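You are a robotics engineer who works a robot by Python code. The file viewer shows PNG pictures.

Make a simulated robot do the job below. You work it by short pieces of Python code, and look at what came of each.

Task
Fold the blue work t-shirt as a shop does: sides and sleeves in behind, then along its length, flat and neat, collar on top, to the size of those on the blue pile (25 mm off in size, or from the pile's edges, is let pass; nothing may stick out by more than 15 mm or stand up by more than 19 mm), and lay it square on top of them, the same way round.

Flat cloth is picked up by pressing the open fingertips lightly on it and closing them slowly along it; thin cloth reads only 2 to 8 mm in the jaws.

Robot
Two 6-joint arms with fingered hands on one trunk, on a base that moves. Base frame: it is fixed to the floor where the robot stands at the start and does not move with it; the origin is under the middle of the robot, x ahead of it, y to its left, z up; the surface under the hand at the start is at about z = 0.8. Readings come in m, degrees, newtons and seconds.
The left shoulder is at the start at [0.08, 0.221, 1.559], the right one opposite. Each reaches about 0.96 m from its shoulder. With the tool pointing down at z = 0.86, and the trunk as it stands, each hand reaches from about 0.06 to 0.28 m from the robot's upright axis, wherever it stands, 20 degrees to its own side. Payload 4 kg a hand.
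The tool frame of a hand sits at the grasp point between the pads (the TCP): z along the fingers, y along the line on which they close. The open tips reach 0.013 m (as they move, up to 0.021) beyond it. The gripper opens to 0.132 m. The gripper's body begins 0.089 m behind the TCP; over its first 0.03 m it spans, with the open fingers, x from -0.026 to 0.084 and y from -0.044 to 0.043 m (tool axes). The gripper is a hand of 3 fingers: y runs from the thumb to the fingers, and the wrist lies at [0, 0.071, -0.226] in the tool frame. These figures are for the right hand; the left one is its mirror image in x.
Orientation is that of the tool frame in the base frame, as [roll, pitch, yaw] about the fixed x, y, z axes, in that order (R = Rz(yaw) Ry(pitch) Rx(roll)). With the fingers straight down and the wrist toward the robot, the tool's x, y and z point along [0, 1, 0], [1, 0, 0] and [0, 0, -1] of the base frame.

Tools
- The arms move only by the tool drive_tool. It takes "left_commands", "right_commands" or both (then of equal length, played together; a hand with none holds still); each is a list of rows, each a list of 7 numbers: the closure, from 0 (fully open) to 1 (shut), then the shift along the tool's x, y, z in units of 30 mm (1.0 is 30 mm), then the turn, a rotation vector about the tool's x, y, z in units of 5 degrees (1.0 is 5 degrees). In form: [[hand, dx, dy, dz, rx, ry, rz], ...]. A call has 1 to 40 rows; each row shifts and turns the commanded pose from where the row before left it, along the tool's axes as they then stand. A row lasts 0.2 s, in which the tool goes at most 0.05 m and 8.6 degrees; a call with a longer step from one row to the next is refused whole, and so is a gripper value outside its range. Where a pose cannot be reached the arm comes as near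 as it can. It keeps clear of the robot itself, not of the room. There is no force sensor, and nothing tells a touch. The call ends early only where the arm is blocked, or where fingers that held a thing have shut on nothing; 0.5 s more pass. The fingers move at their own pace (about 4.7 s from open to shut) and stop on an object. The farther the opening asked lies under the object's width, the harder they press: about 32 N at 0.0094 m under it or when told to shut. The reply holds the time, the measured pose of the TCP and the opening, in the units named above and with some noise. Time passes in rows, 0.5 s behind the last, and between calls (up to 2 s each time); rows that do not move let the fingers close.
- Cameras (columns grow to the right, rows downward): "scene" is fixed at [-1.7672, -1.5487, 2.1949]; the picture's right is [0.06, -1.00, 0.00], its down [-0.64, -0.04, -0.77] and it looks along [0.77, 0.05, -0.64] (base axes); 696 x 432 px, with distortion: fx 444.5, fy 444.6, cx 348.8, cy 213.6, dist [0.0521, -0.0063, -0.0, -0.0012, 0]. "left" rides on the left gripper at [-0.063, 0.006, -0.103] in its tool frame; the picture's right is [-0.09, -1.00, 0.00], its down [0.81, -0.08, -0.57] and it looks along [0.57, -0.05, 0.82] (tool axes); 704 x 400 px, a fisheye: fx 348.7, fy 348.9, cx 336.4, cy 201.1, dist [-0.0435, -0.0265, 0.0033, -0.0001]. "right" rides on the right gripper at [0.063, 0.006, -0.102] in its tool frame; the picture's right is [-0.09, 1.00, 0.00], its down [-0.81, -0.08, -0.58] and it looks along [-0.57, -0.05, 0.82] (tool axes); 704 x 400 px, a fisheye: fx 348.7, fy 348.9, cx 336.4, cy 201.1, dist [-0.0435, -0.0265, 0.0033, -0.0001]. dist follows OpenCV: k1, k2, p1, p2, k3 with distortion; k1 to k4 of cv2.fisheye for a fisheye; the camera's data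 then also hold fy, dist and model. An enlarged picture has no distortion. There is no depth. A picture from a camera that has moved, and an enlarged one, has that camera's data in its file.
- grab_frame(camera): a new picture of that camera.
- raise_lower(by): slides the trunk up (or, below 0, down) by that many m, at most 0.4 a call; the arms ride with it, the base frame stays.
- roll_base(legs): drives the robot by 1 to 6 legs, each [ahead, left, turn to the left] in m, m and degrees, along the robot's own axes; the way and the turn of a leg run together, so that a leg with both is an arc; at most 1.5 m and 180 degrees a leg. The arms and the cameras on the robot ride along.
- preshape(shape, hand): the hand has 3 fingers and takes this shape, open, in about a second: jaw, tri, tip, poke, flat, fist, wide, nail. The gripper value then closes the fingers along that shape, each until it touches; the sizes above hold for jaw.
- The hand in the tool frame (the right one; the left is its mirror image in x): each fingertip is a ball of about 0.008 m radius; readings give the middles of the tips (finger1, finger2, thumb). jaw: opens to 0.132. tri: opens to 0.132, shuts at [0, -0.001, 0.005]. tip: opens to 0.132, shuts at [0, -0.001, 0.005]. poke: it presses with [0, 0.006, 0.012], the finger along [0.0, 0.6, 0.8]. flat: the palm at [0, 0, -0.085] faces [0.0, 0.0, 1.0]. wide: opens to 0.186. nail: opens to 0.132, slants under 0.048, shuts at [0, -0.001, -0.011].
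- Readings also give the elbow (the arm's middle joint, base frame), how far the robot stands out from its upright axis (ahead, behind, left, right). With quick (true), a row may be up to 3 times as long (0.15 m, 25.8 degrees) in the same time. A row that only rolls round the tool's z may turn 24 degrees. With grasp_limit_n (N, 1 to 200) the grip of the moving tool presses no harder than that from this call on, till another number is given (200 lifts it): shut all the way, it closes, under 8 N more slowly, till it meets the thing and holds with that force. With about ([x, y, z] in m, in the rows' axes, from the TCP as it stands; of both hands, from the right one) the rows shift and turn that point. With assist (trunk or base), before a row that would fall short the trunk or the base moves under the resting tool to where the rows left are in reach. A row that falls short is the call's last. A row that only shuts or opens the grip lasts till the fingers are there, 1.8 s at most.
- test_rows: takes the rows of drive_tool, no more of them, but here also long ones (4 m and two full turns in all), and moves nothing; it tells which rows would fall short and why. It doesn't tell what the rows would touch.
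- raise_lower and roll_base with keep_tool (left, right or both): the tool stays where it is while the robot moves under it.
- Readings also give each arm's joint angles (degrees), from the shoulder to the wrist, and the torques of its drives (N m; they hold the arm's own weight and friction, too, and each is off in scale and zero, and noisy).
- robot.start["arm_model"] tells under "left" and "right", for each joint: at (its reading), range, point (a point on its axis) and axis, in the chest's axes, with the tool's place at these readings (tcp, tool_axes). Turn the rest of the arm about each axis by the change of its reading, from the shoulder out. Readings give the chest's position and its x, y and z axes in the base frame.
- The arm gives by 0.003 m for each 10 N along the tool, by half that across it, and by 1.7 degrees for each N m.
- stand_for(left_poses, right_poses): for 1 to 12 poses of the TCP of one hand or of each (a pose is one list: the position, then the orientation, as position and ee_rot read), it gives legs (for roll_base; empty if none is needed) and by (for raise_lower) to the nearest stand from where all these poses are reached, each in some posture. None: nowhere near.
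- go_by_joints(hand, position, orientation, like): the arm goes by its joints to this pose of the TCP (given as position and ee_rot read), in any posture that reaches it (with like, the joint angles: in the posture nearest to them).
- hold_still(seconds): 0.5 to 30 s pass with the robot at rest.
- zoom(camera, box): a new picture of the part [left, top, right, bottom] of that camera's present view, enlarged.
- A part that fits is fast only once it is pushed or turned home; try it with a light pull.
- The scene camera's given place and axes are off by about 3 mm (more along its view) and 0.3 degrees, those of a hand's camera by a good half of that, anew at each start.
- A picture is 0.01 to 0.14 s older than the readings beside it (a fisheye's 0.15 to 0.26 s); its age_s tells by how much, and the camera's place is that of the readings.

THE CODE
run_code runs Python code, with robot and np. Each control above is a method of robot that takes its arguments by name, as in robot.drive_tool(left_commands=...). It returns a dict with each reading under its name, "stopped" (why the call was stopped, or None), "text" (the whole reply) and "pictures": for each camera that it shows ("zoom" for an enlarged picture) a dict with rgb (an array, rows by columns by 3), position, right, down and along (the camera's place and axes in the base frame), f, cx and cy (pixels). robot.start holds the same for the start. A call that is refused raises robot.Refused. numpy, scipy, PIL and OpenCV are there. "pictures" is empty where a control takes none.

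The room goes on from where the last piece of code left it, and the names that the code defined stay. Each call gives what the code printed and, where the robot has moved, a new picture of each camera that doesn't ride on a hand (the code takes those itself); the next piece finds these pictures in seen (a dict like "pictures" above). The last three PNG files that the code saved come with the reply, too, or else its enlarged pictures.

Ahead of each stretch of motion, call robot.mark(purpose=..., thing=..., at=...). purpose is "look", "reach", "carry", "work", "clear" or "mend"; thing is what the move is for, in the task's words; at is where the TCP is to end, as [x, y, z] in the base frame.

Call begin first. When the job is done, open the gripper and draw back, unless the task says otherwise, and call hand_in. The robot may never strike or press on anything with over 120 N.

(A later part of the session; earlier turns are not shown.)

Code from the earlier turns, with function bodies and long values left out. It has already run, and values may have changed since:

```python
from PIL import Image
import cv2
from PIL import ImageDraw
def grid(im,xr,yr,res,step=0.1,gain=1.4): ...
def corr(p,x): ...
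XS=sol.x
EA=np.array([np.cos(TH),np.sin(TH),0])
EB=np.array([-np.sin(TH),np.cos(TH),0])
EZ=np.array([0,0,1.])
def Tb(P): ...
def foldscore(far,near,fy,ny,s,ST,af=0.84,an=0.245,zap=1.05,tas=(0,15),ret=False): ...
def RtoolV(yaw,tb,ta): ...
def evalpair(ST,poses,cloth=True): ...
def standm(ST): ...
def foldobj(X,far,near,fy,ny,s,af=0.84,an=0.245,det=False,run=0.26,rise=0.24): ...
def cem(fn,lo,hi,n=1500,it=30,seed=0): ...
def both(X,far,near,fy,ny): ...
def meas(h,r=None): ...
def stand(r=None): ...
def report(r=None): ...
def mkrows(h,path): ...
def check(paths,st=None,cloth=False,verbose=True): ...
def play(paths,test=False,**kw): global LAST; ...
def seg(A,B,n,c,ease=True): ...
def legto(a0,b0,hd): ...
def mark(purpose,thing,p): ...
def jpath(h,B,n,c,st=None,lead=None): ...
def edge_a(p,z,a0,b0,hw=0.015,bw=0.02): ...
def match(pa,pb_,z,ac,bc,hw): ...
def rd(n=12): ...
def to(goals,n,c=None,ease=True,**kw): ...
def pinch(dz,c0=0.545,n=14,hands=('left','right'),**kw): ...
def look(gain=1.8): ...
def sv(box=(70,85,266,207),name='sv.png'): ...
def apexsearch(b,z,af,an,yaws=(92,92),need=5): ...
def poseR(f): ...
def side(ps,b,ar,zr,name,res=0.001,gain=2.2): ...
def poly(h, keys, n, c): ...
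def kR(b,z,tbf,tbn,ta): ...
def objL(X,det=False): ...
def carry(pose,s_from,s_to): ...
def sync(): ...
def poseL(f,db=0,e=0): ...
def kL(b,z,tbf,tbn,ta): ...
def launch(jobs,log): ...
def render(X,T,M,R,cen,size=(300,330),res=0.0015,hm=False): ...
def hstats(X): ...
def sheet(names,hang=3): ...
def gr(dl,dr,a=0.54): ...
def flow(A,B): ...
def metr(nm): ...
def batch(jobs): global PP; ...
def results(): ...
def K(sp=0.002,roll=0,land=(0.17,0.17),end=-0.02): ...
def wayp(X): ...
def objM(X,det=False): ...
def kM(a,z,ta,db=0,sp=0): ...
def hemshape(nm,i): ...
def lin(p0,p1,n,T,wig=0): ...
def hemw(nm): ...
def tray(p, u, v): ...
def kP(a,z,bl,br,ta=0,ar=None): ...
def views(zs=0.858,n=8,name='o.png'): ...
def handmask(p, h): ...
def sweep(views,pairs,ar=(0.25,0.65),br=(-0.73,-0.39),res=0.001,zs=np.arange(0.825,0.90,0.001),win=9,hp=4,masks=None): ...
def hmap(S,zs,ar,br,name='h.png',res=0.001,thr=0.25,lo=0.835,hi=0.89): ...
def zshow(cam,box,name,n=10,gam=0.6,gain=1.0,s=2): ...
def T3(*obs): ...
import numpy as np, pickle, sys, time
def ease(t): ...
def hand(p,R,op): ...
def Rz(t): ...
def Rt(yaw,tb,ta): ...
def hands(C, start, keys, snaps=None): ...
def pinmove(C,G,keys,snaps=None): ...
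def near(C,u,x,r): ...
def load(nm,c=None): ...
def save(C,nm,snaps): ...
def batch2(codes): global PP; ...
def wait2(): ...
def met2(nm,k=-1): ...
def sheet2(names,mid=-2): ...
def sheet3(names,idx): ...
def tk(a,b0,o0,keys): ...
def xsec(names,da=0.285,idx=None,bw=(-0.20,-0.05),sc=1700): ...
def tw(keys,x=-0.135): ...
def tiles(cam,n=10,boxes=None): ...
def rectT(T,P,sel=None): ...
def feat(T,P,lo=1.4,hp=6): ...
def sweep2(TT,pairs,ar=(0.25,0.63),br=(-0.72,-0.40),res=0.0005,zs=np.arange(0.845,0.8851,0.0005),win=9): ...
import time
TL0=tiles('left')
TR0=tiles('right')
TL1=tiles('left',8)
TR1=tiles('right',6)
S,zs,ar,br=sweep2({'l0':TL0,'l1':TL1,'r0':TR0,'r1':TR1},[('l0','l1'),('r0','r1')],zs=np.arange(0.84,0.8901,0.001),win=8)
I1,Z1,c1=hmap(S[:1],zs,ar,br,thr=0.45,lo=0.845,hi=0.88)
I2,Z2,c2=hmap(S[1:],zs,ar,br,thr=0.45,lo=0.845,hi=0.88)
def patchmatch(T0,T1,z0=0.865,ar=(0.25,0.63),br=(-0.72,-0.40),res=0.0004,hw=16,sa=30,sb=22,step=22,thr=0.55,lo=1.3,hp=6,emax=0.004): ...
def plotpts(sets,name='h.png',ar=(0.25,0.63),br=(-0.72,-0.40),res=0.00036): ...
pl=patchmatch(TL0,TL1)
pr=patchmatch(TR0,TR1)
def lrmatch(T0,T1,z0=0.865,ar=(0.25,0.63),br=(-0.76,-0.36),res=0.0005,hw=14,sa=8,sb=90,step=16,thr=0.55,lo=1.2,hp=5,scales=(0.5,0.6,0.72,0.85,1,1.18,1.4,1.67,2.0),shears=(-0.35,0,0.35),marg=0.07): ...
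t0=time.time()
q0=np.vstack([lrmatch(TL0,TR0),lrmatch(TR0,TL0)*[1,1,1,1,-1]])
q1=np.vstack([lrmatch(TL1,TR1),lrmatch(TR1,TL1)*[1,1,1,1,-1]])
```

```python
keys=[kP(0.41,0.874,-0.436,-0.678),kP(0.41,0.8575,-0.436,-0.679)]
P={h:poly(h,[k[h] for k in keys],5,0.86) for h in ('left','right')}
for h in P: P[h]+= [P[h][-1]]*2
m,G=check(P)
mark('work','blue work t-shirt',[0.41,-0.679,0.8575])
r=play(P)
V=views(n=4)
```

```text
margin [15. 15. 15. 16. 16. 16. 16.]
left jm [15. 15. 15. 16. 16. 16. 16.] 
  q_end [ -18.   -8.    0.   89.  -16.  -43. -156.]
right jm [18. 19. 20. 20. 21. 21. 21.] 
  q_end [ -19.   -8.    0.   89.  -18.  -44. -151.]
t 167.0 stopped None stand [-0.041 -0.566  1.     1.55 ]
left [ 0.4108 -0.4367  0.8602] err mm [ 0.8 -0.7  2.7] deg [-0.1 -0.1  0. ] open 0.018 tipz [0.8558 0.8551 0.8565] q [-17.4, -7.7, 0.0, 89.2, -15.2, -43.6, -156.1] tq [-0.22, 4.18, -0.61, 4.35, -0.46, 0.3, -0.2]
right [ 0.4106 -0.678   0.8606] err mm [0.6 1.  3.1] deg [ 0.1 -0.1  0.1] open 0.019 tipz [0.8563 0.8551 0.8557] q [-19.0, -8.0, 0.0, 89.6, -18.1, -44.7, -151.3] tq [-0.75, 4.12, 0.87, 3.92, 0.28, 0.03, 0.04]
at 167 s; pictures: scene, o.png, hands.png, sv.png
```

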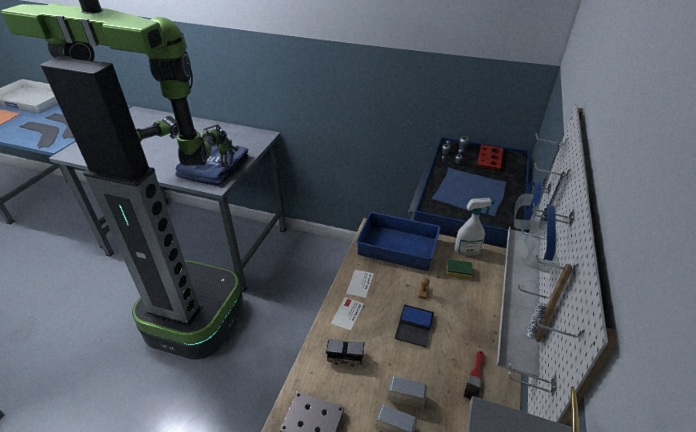

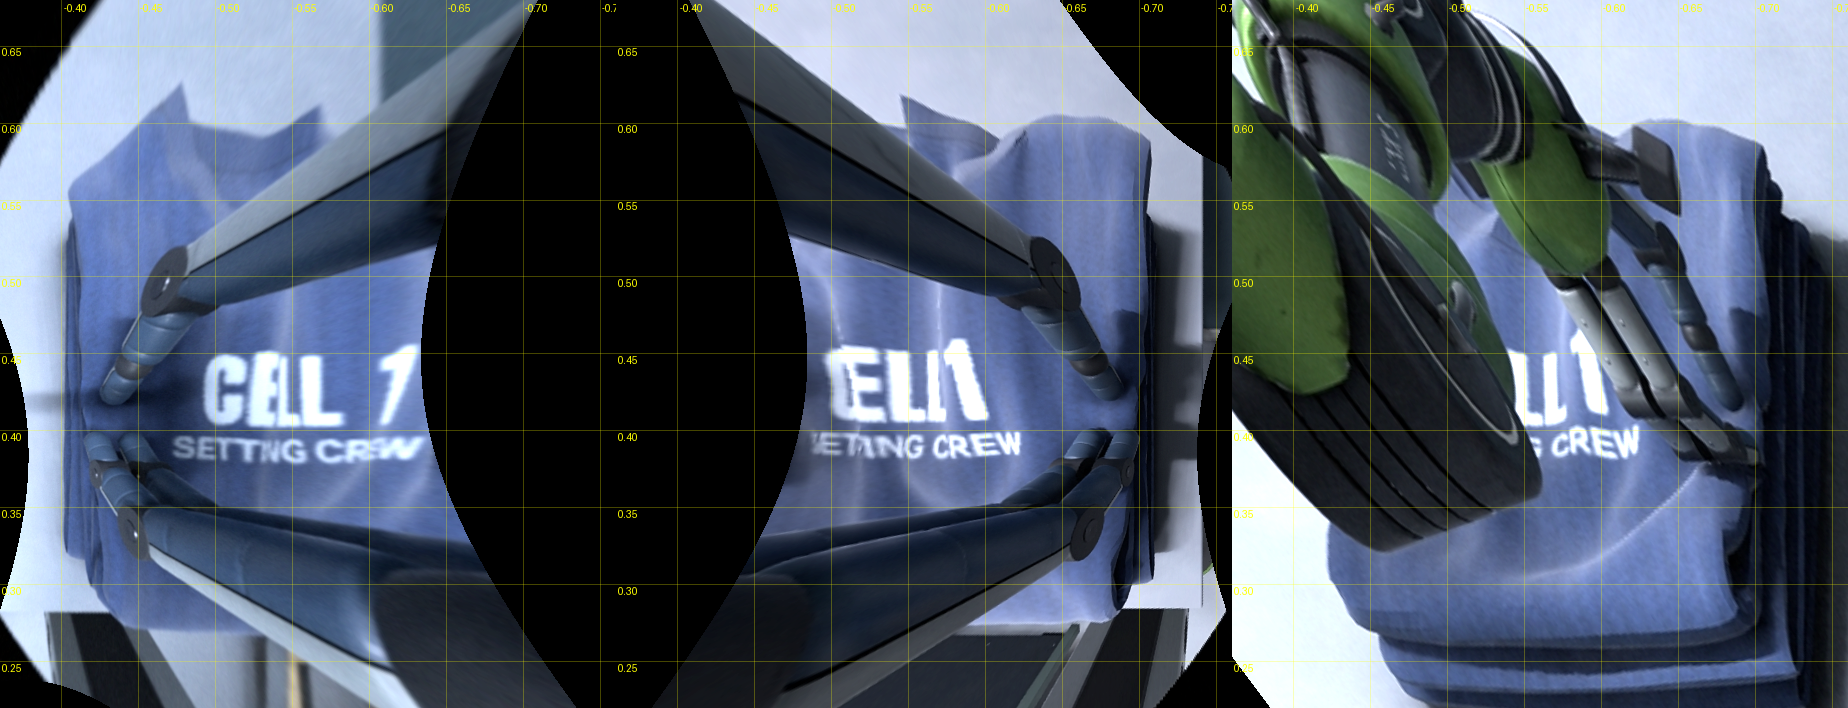

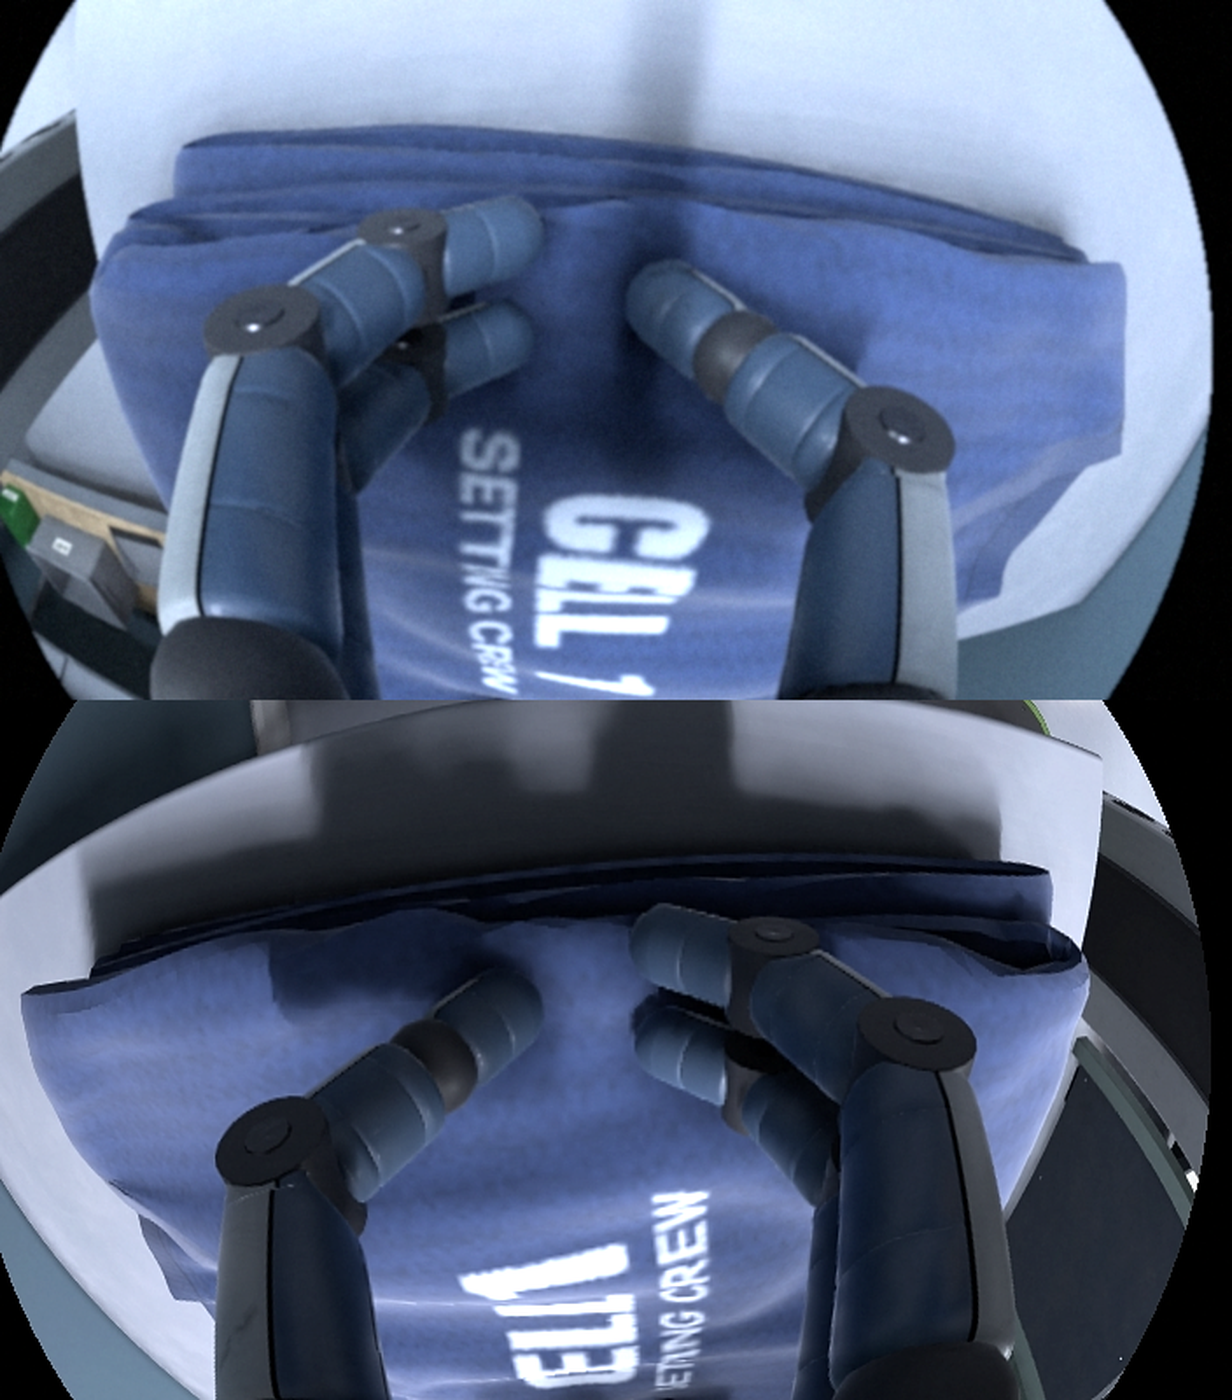

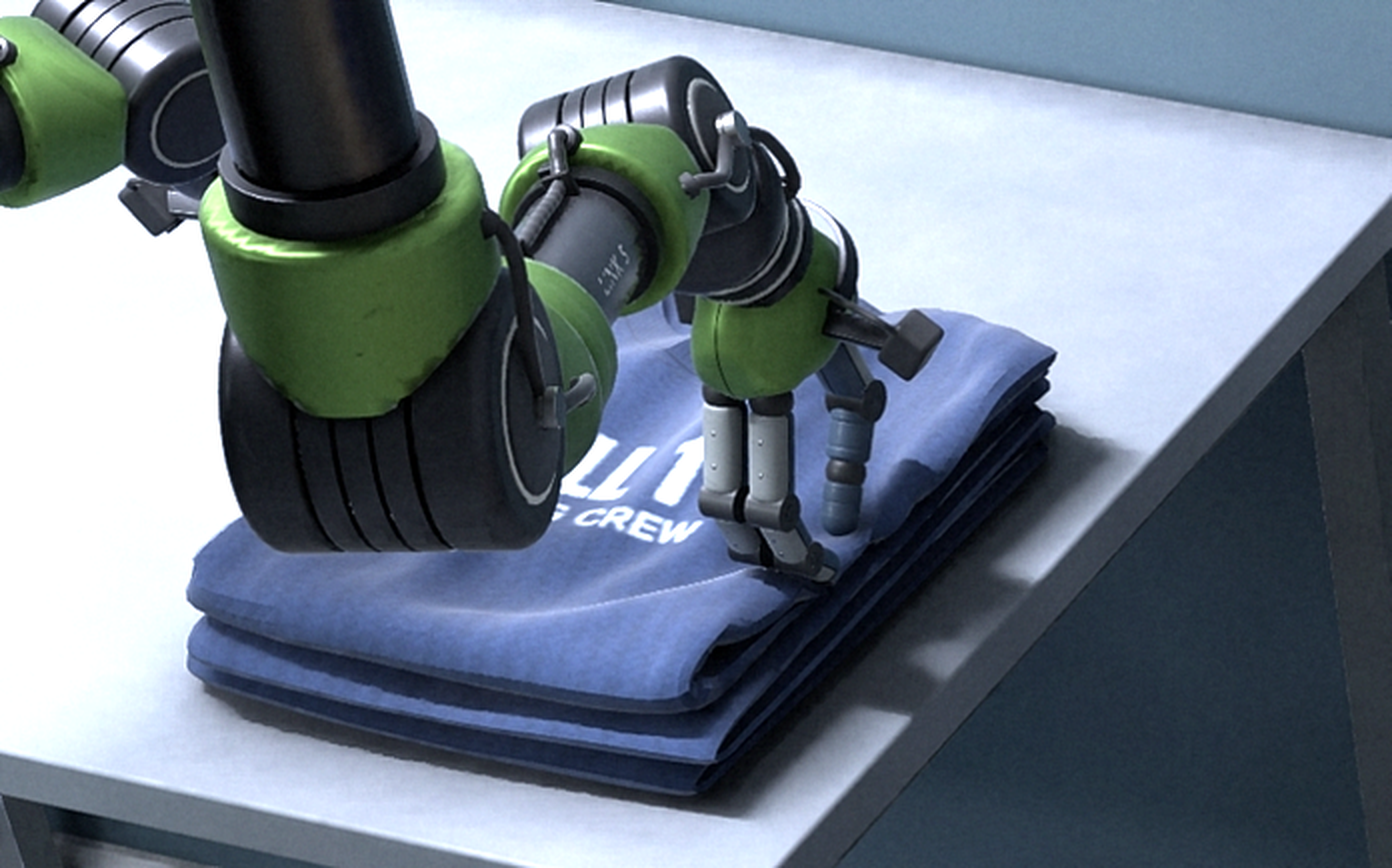

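```python
keys=[kP(0.405,0.882,-0.436,-0.678),kP(0.37,0.890,-0.438,-0.675),kP(0.338,0.882,-0.440,-0.672),kP(0.338,0.8565,-0.440,-0.673)]
P={h:poly(h,[k[h] for k in keys],9,0.86) for h in ('left','right')}
for h in P: P[h]+= [P[h][-1]]*2
m,G=check(P)
mark('work','blue work t-shirt',[0.338,-0.673,0.8565])
r=play(P)
V=views(n=4)
```

```text
margin [16. 16. 16. 17. 19. 21. 23. 24. 25. 25. 25.]
left jm [16. 16. 16. 17. 19. 21. 23. 24. 25. 25. 25.] 
  q_end [ -23.  -18.    0.   97.  -21.  -44. -147.]
right jm [20. 20. 20. 22. 24. 27. 29. 30. 30. 30. 30.] 
  q_end [ -26.  -18.    0.   97.  -24.  -45. -142.]
t 169.7 stopped None stand [-0.041 -0.566  1.     1.55 ]
left [ 0.3379 -0.4404  0.8601] err mm [-0.1 -0.4  3.6] deg [-0.1 -0.1  0. ] open 0.0197 tipz [0.8557 0.8557 0.8564] q [-22.9, -17.6, 0.0, 97.7, -20.1, -43.9, -148.2] tq [-0.9, 1.03, -0.72, 3.09, -0.15, 0.39, 0.02]
right [ 0.3381 -0.6714  0.8608] err mm [0.1 1.6 4.3] deg [ 0.1 -0.2 -0. ] open 0.0221 tipz [0.8565 0.8553 0.8584] q [-25.9, -17.4, 0.0, 97.7, -23.9, -45.8, -141.6] tq [-1.07, 0.77, 0.71, 2.91, 0.35, -0.09, 0.07]
at 170 s; pictures: scene, o.png, hands.png, sv.png
```

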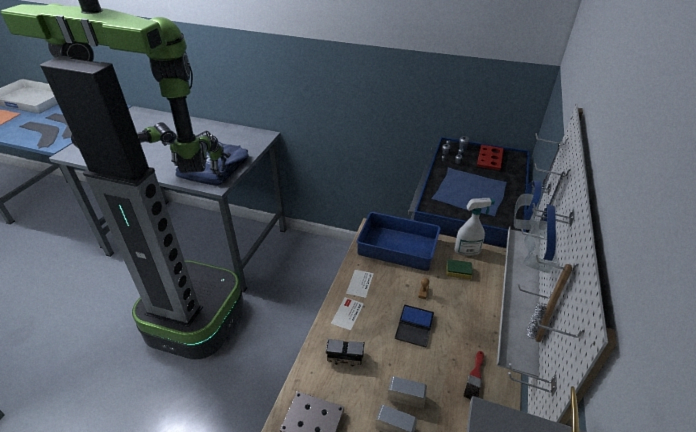

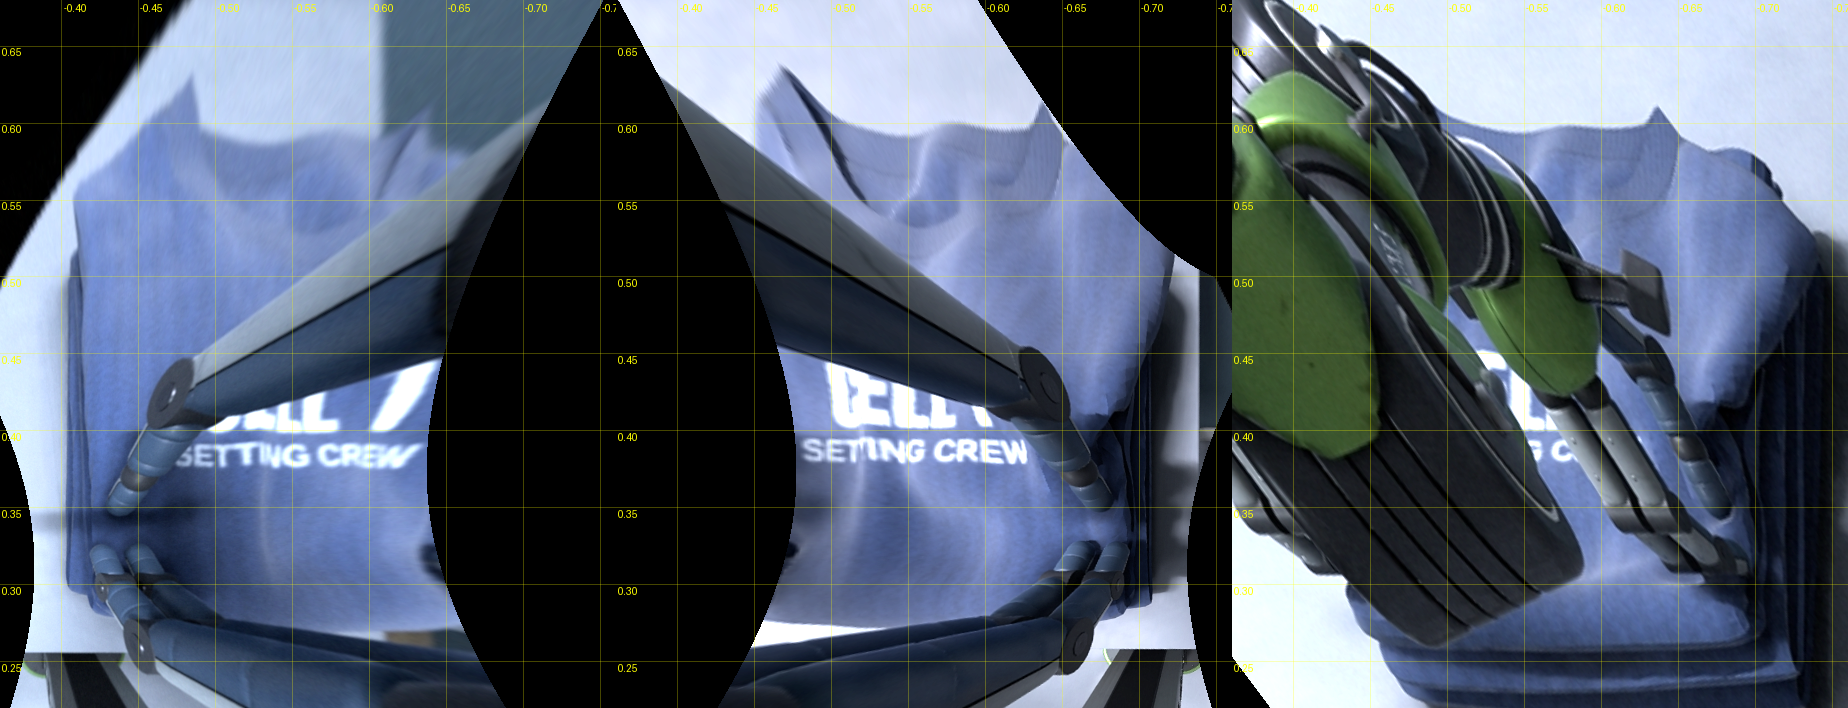

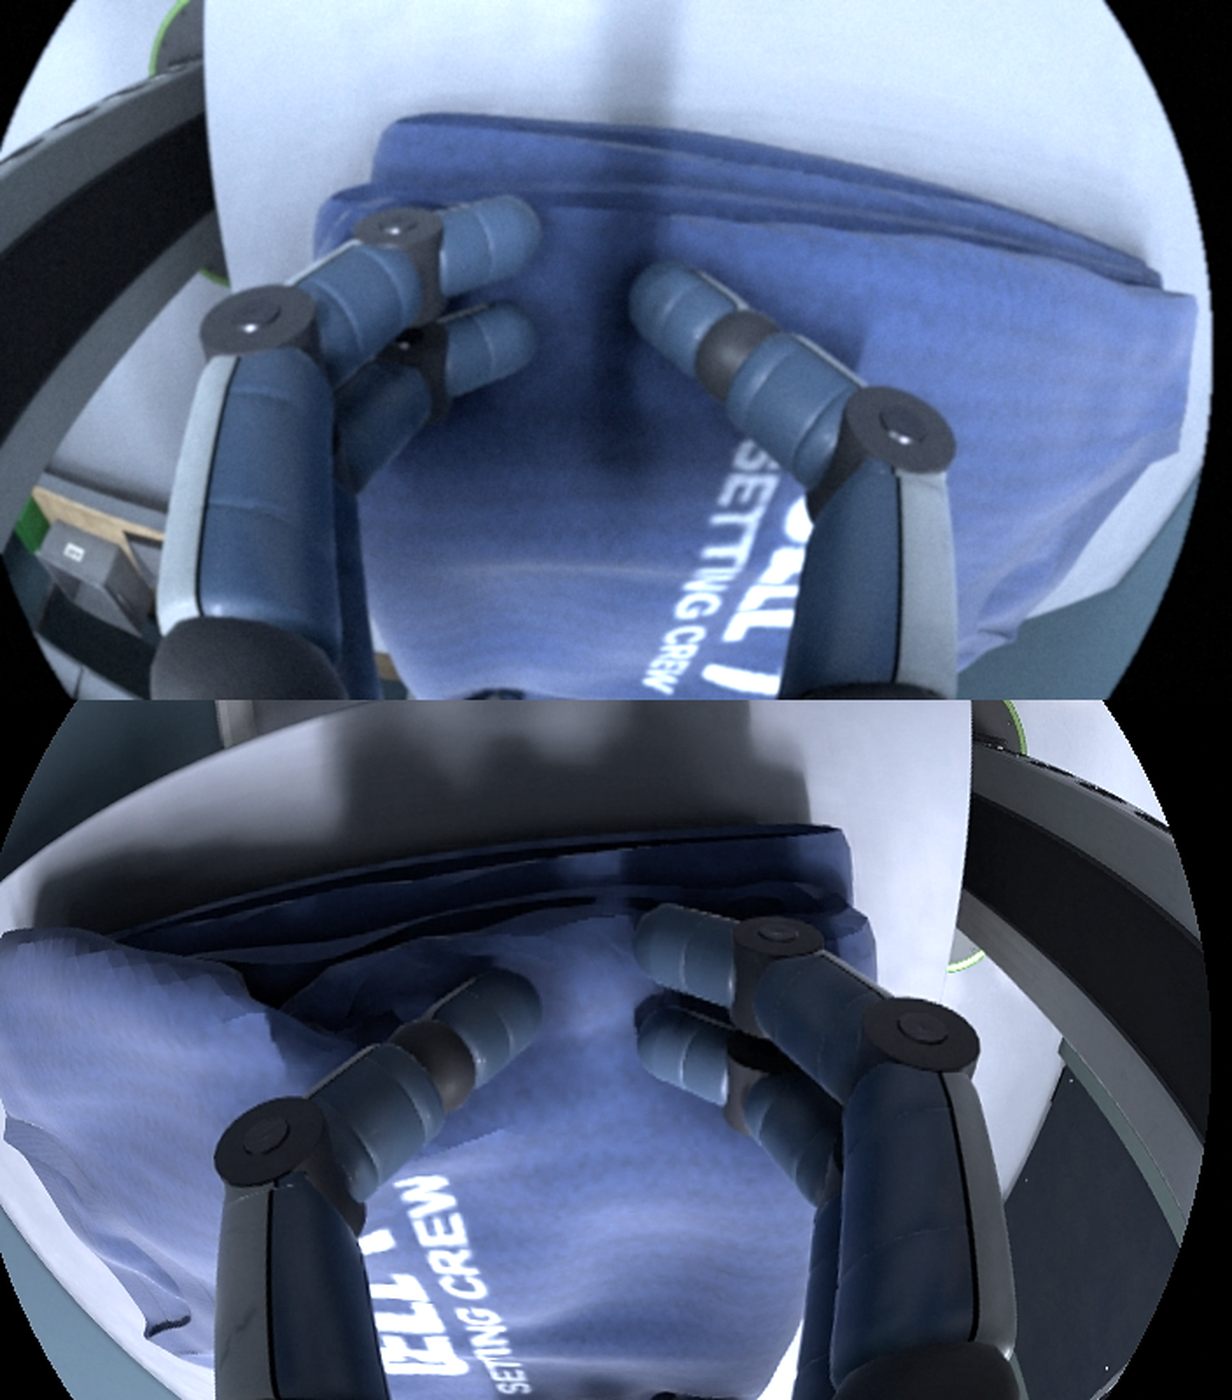

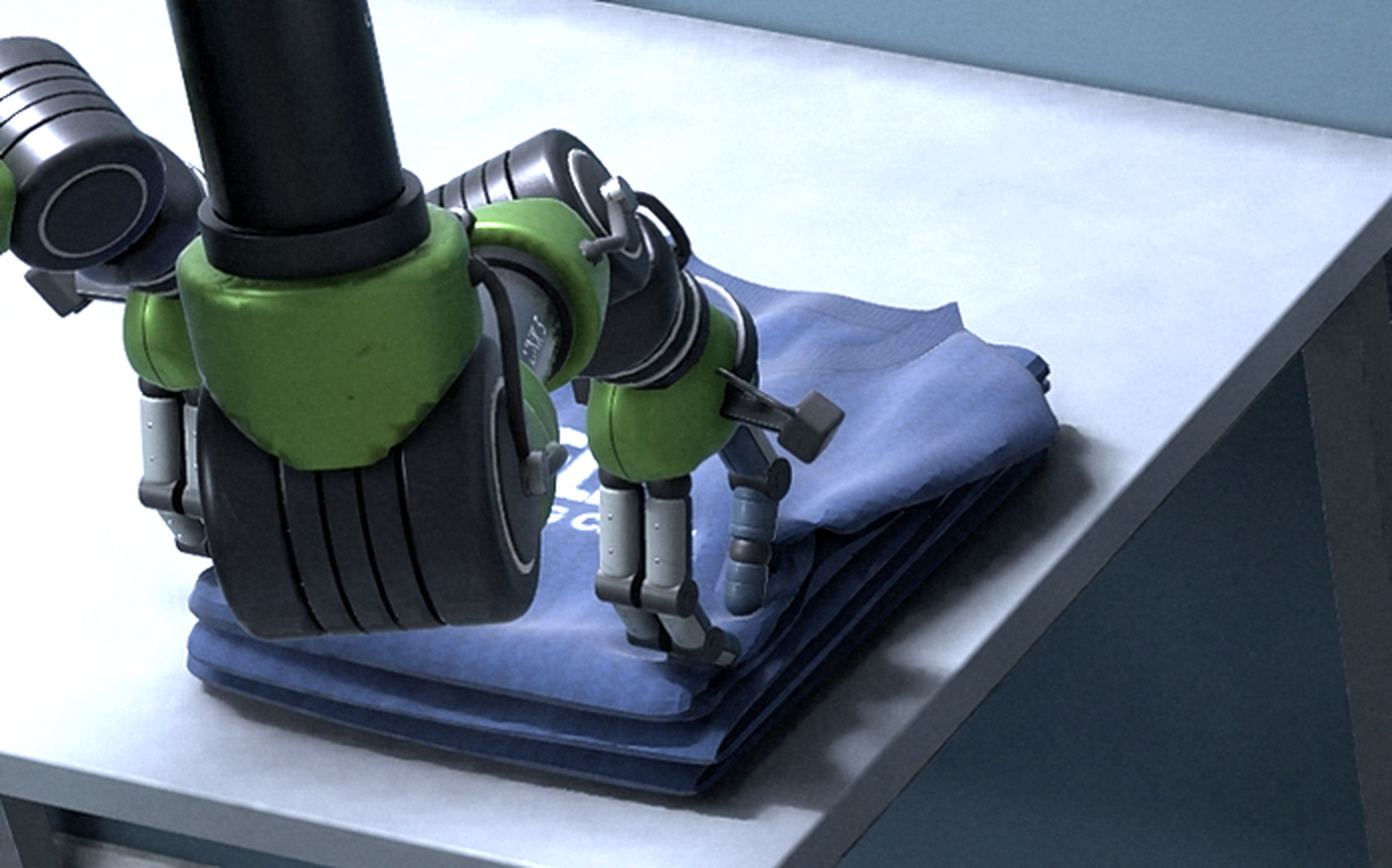

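```python
z1=corr(zshow('scene',[205,142,255,186],'z1.png',n=12,gam=0.55),XS)
z2=zshow('right',[130,70,400,270],'z2.png',n=6,gam=0.5)
z3=zshow('right',[10,110,230,380],'z3.png',n=6,gam=0.55)
```

```text
at 170 s; pictures: z1.png, z2.png, z3.png
```

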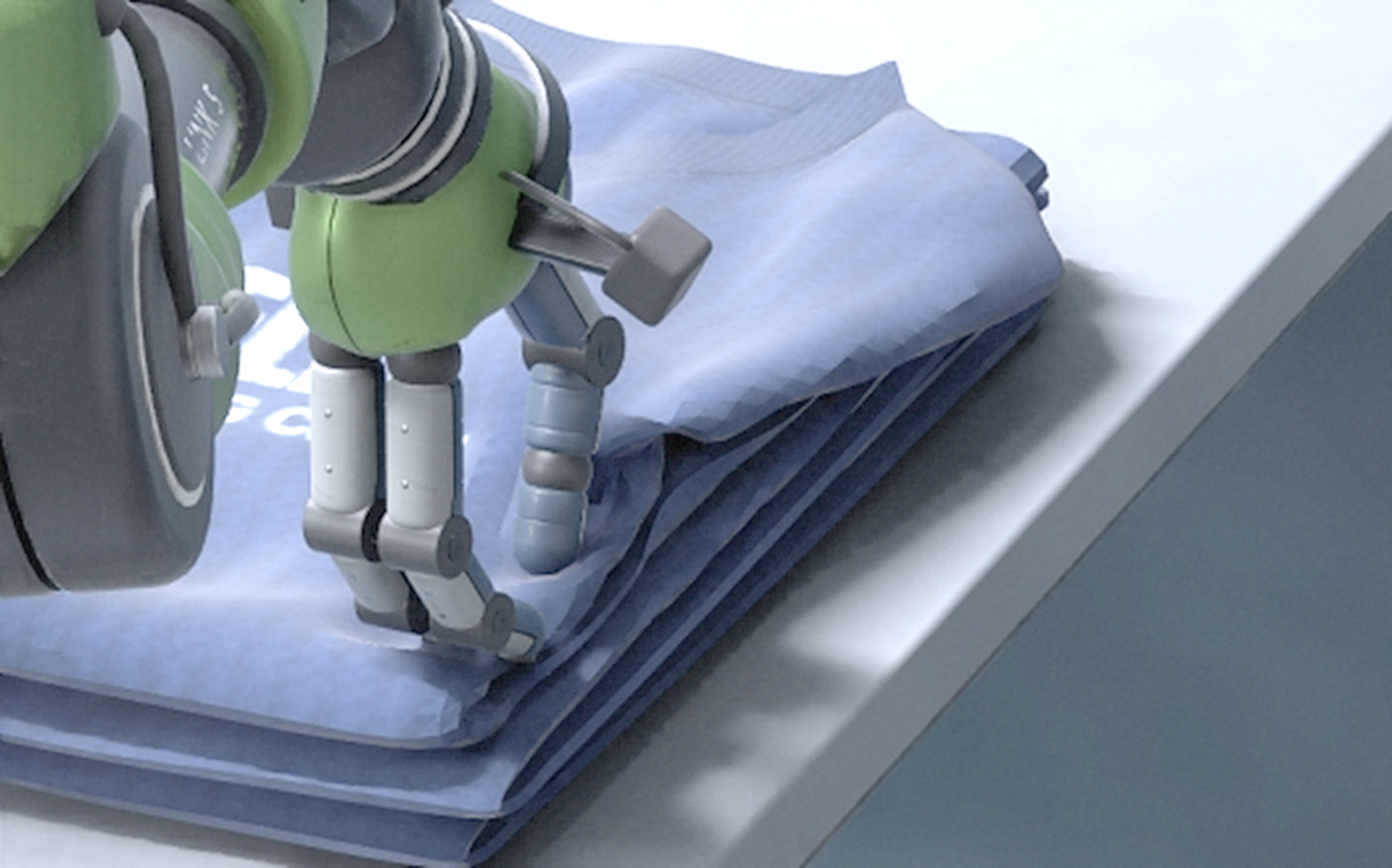

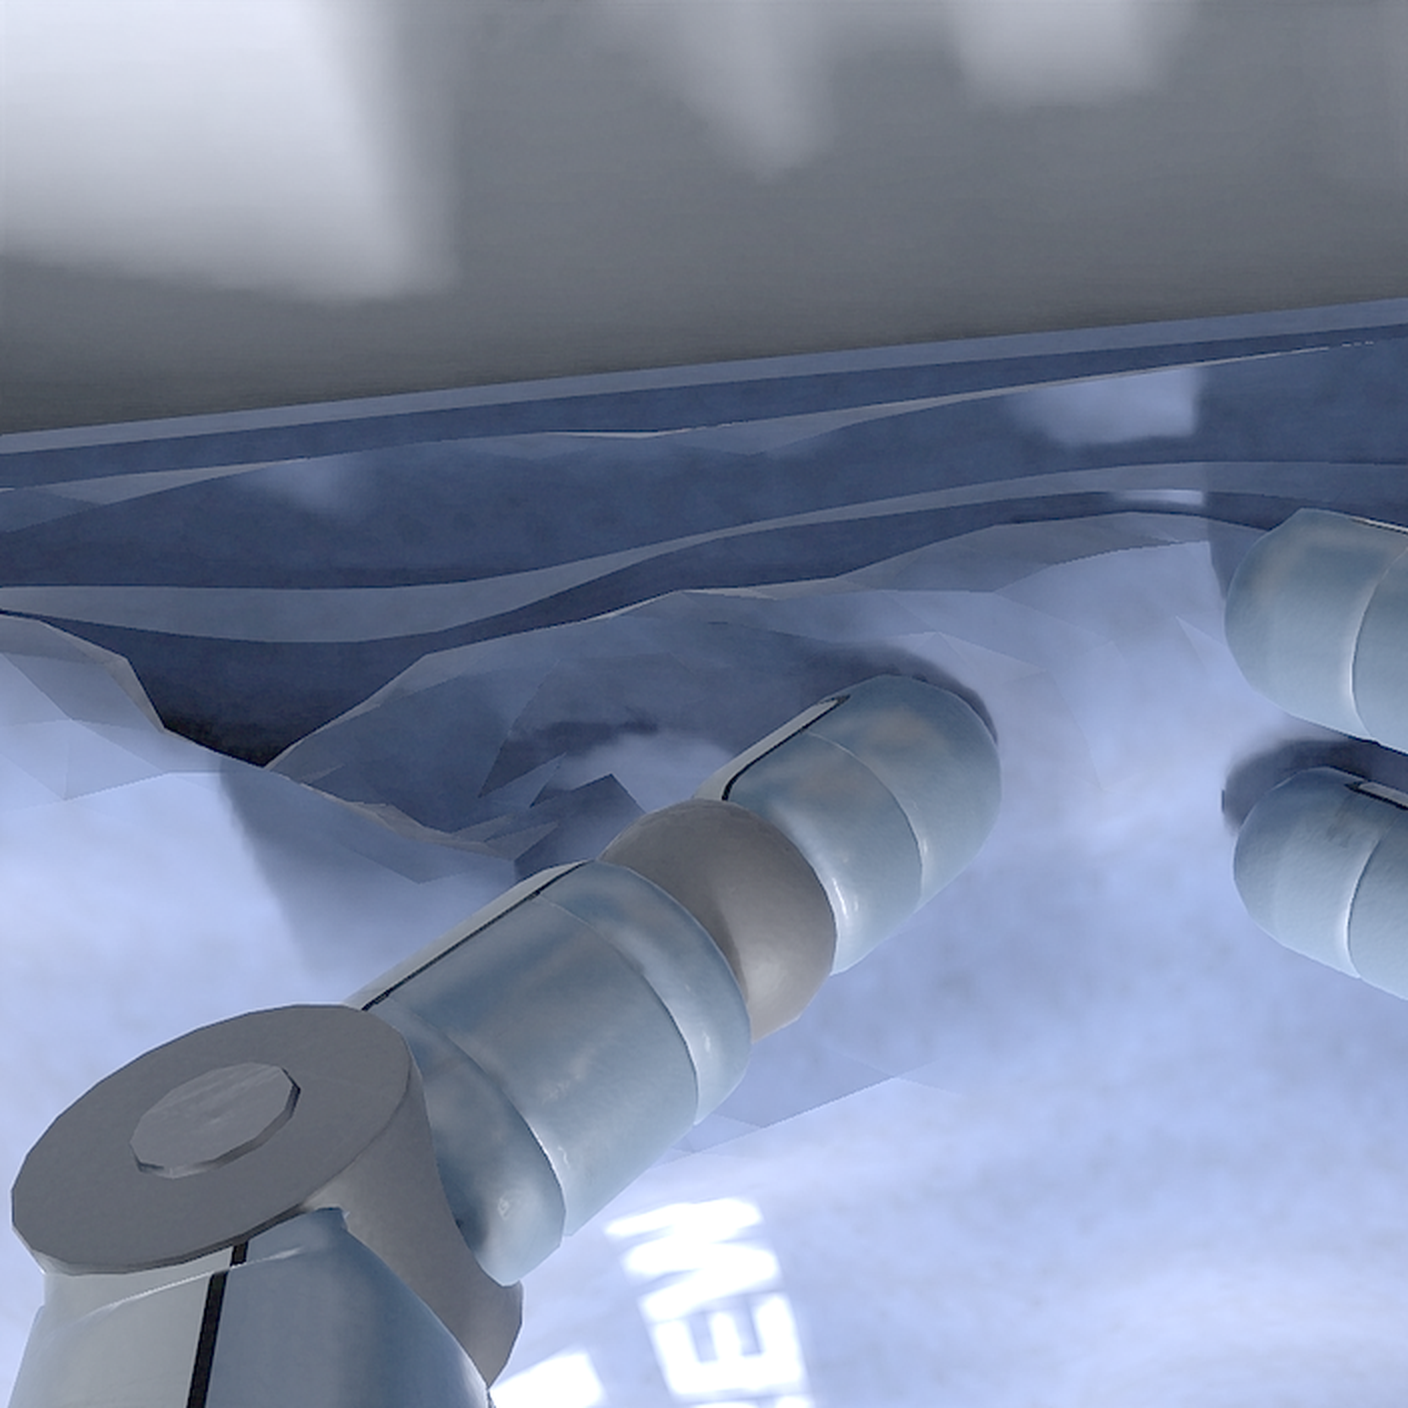

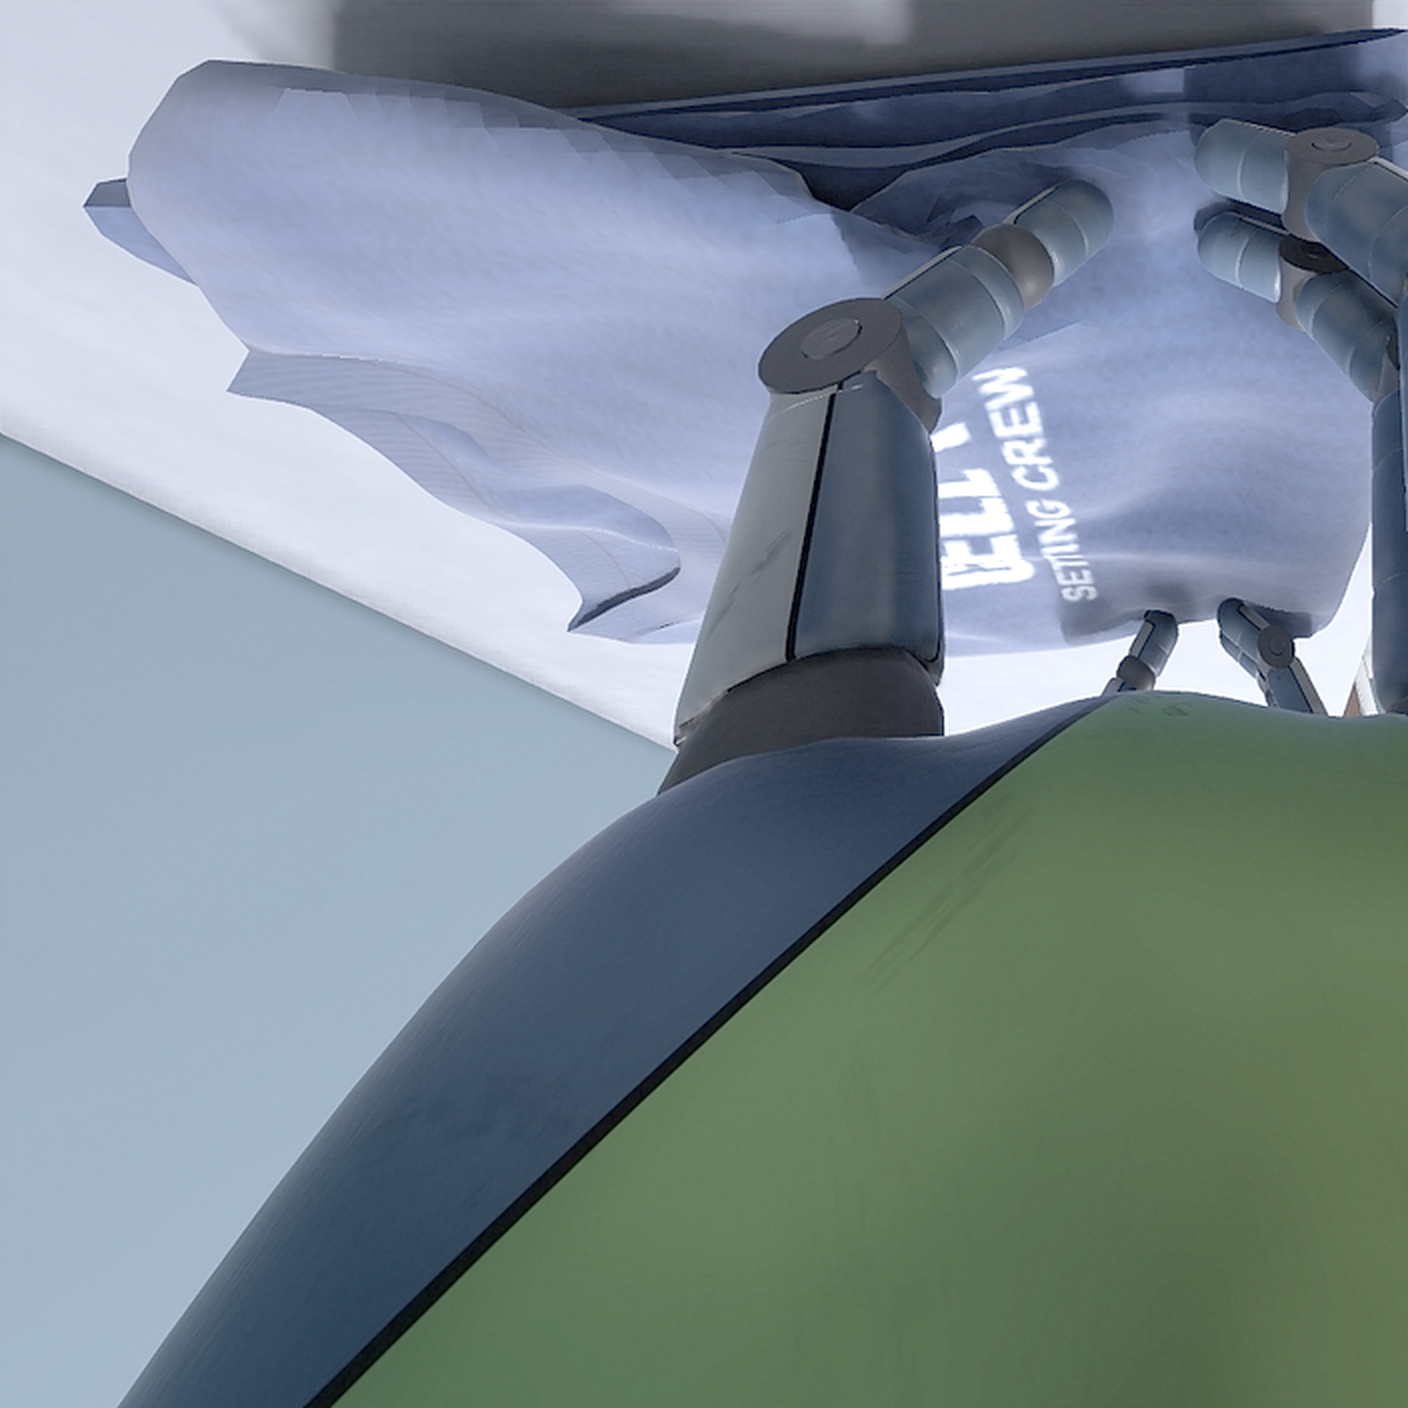

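```python
keys=[kP(0.338,0.884,-0.440,-0.673)]
P={h:poly(h,[k[h] for k in keys],4,0.86) for h in ('left','right')}
mark('mend','blue work t-shirt',[0.338,-0.673,0.884])
r=play(P)
V=views(n=4)
z2=zshow('right',[160,60,460,260],'z2.png',n=4,gam=0.5)
```

```text
t 171.3 stopped None stand [-0.041 -0.566  1.     1.55 ]
left [ 0.3388 -0.4405  0.884 ] err mm [ 0.8 -0.5  0. ] deg [-0. -0.  0.] open 0.019 tipz [0.8797 0.8795 0.8803] q [-23.0, -18.5, 0.0, 102.6, -18.9, -47.8, -149.9] tq [-1.03, 3.4, -0.24, 5.93, -0.63, 0.53, -0.12]
right [ 0.3382 -0.6719  0.8846] err mm [0.2 1.1 0.6] deg [0.1 0.1 0. ] open 0.0178 tipz [0.8804 0.8784 0.8804] q [-25.9, -18.4, 0.0, 102.6, -22.3, -49.7, -143.9] tq [0.04, 3.31, 1.03, 6.12, -0.17, 0.23, -0.03]
at 171 s; pictures: scene, hands.png, sv.png, z2.png
```

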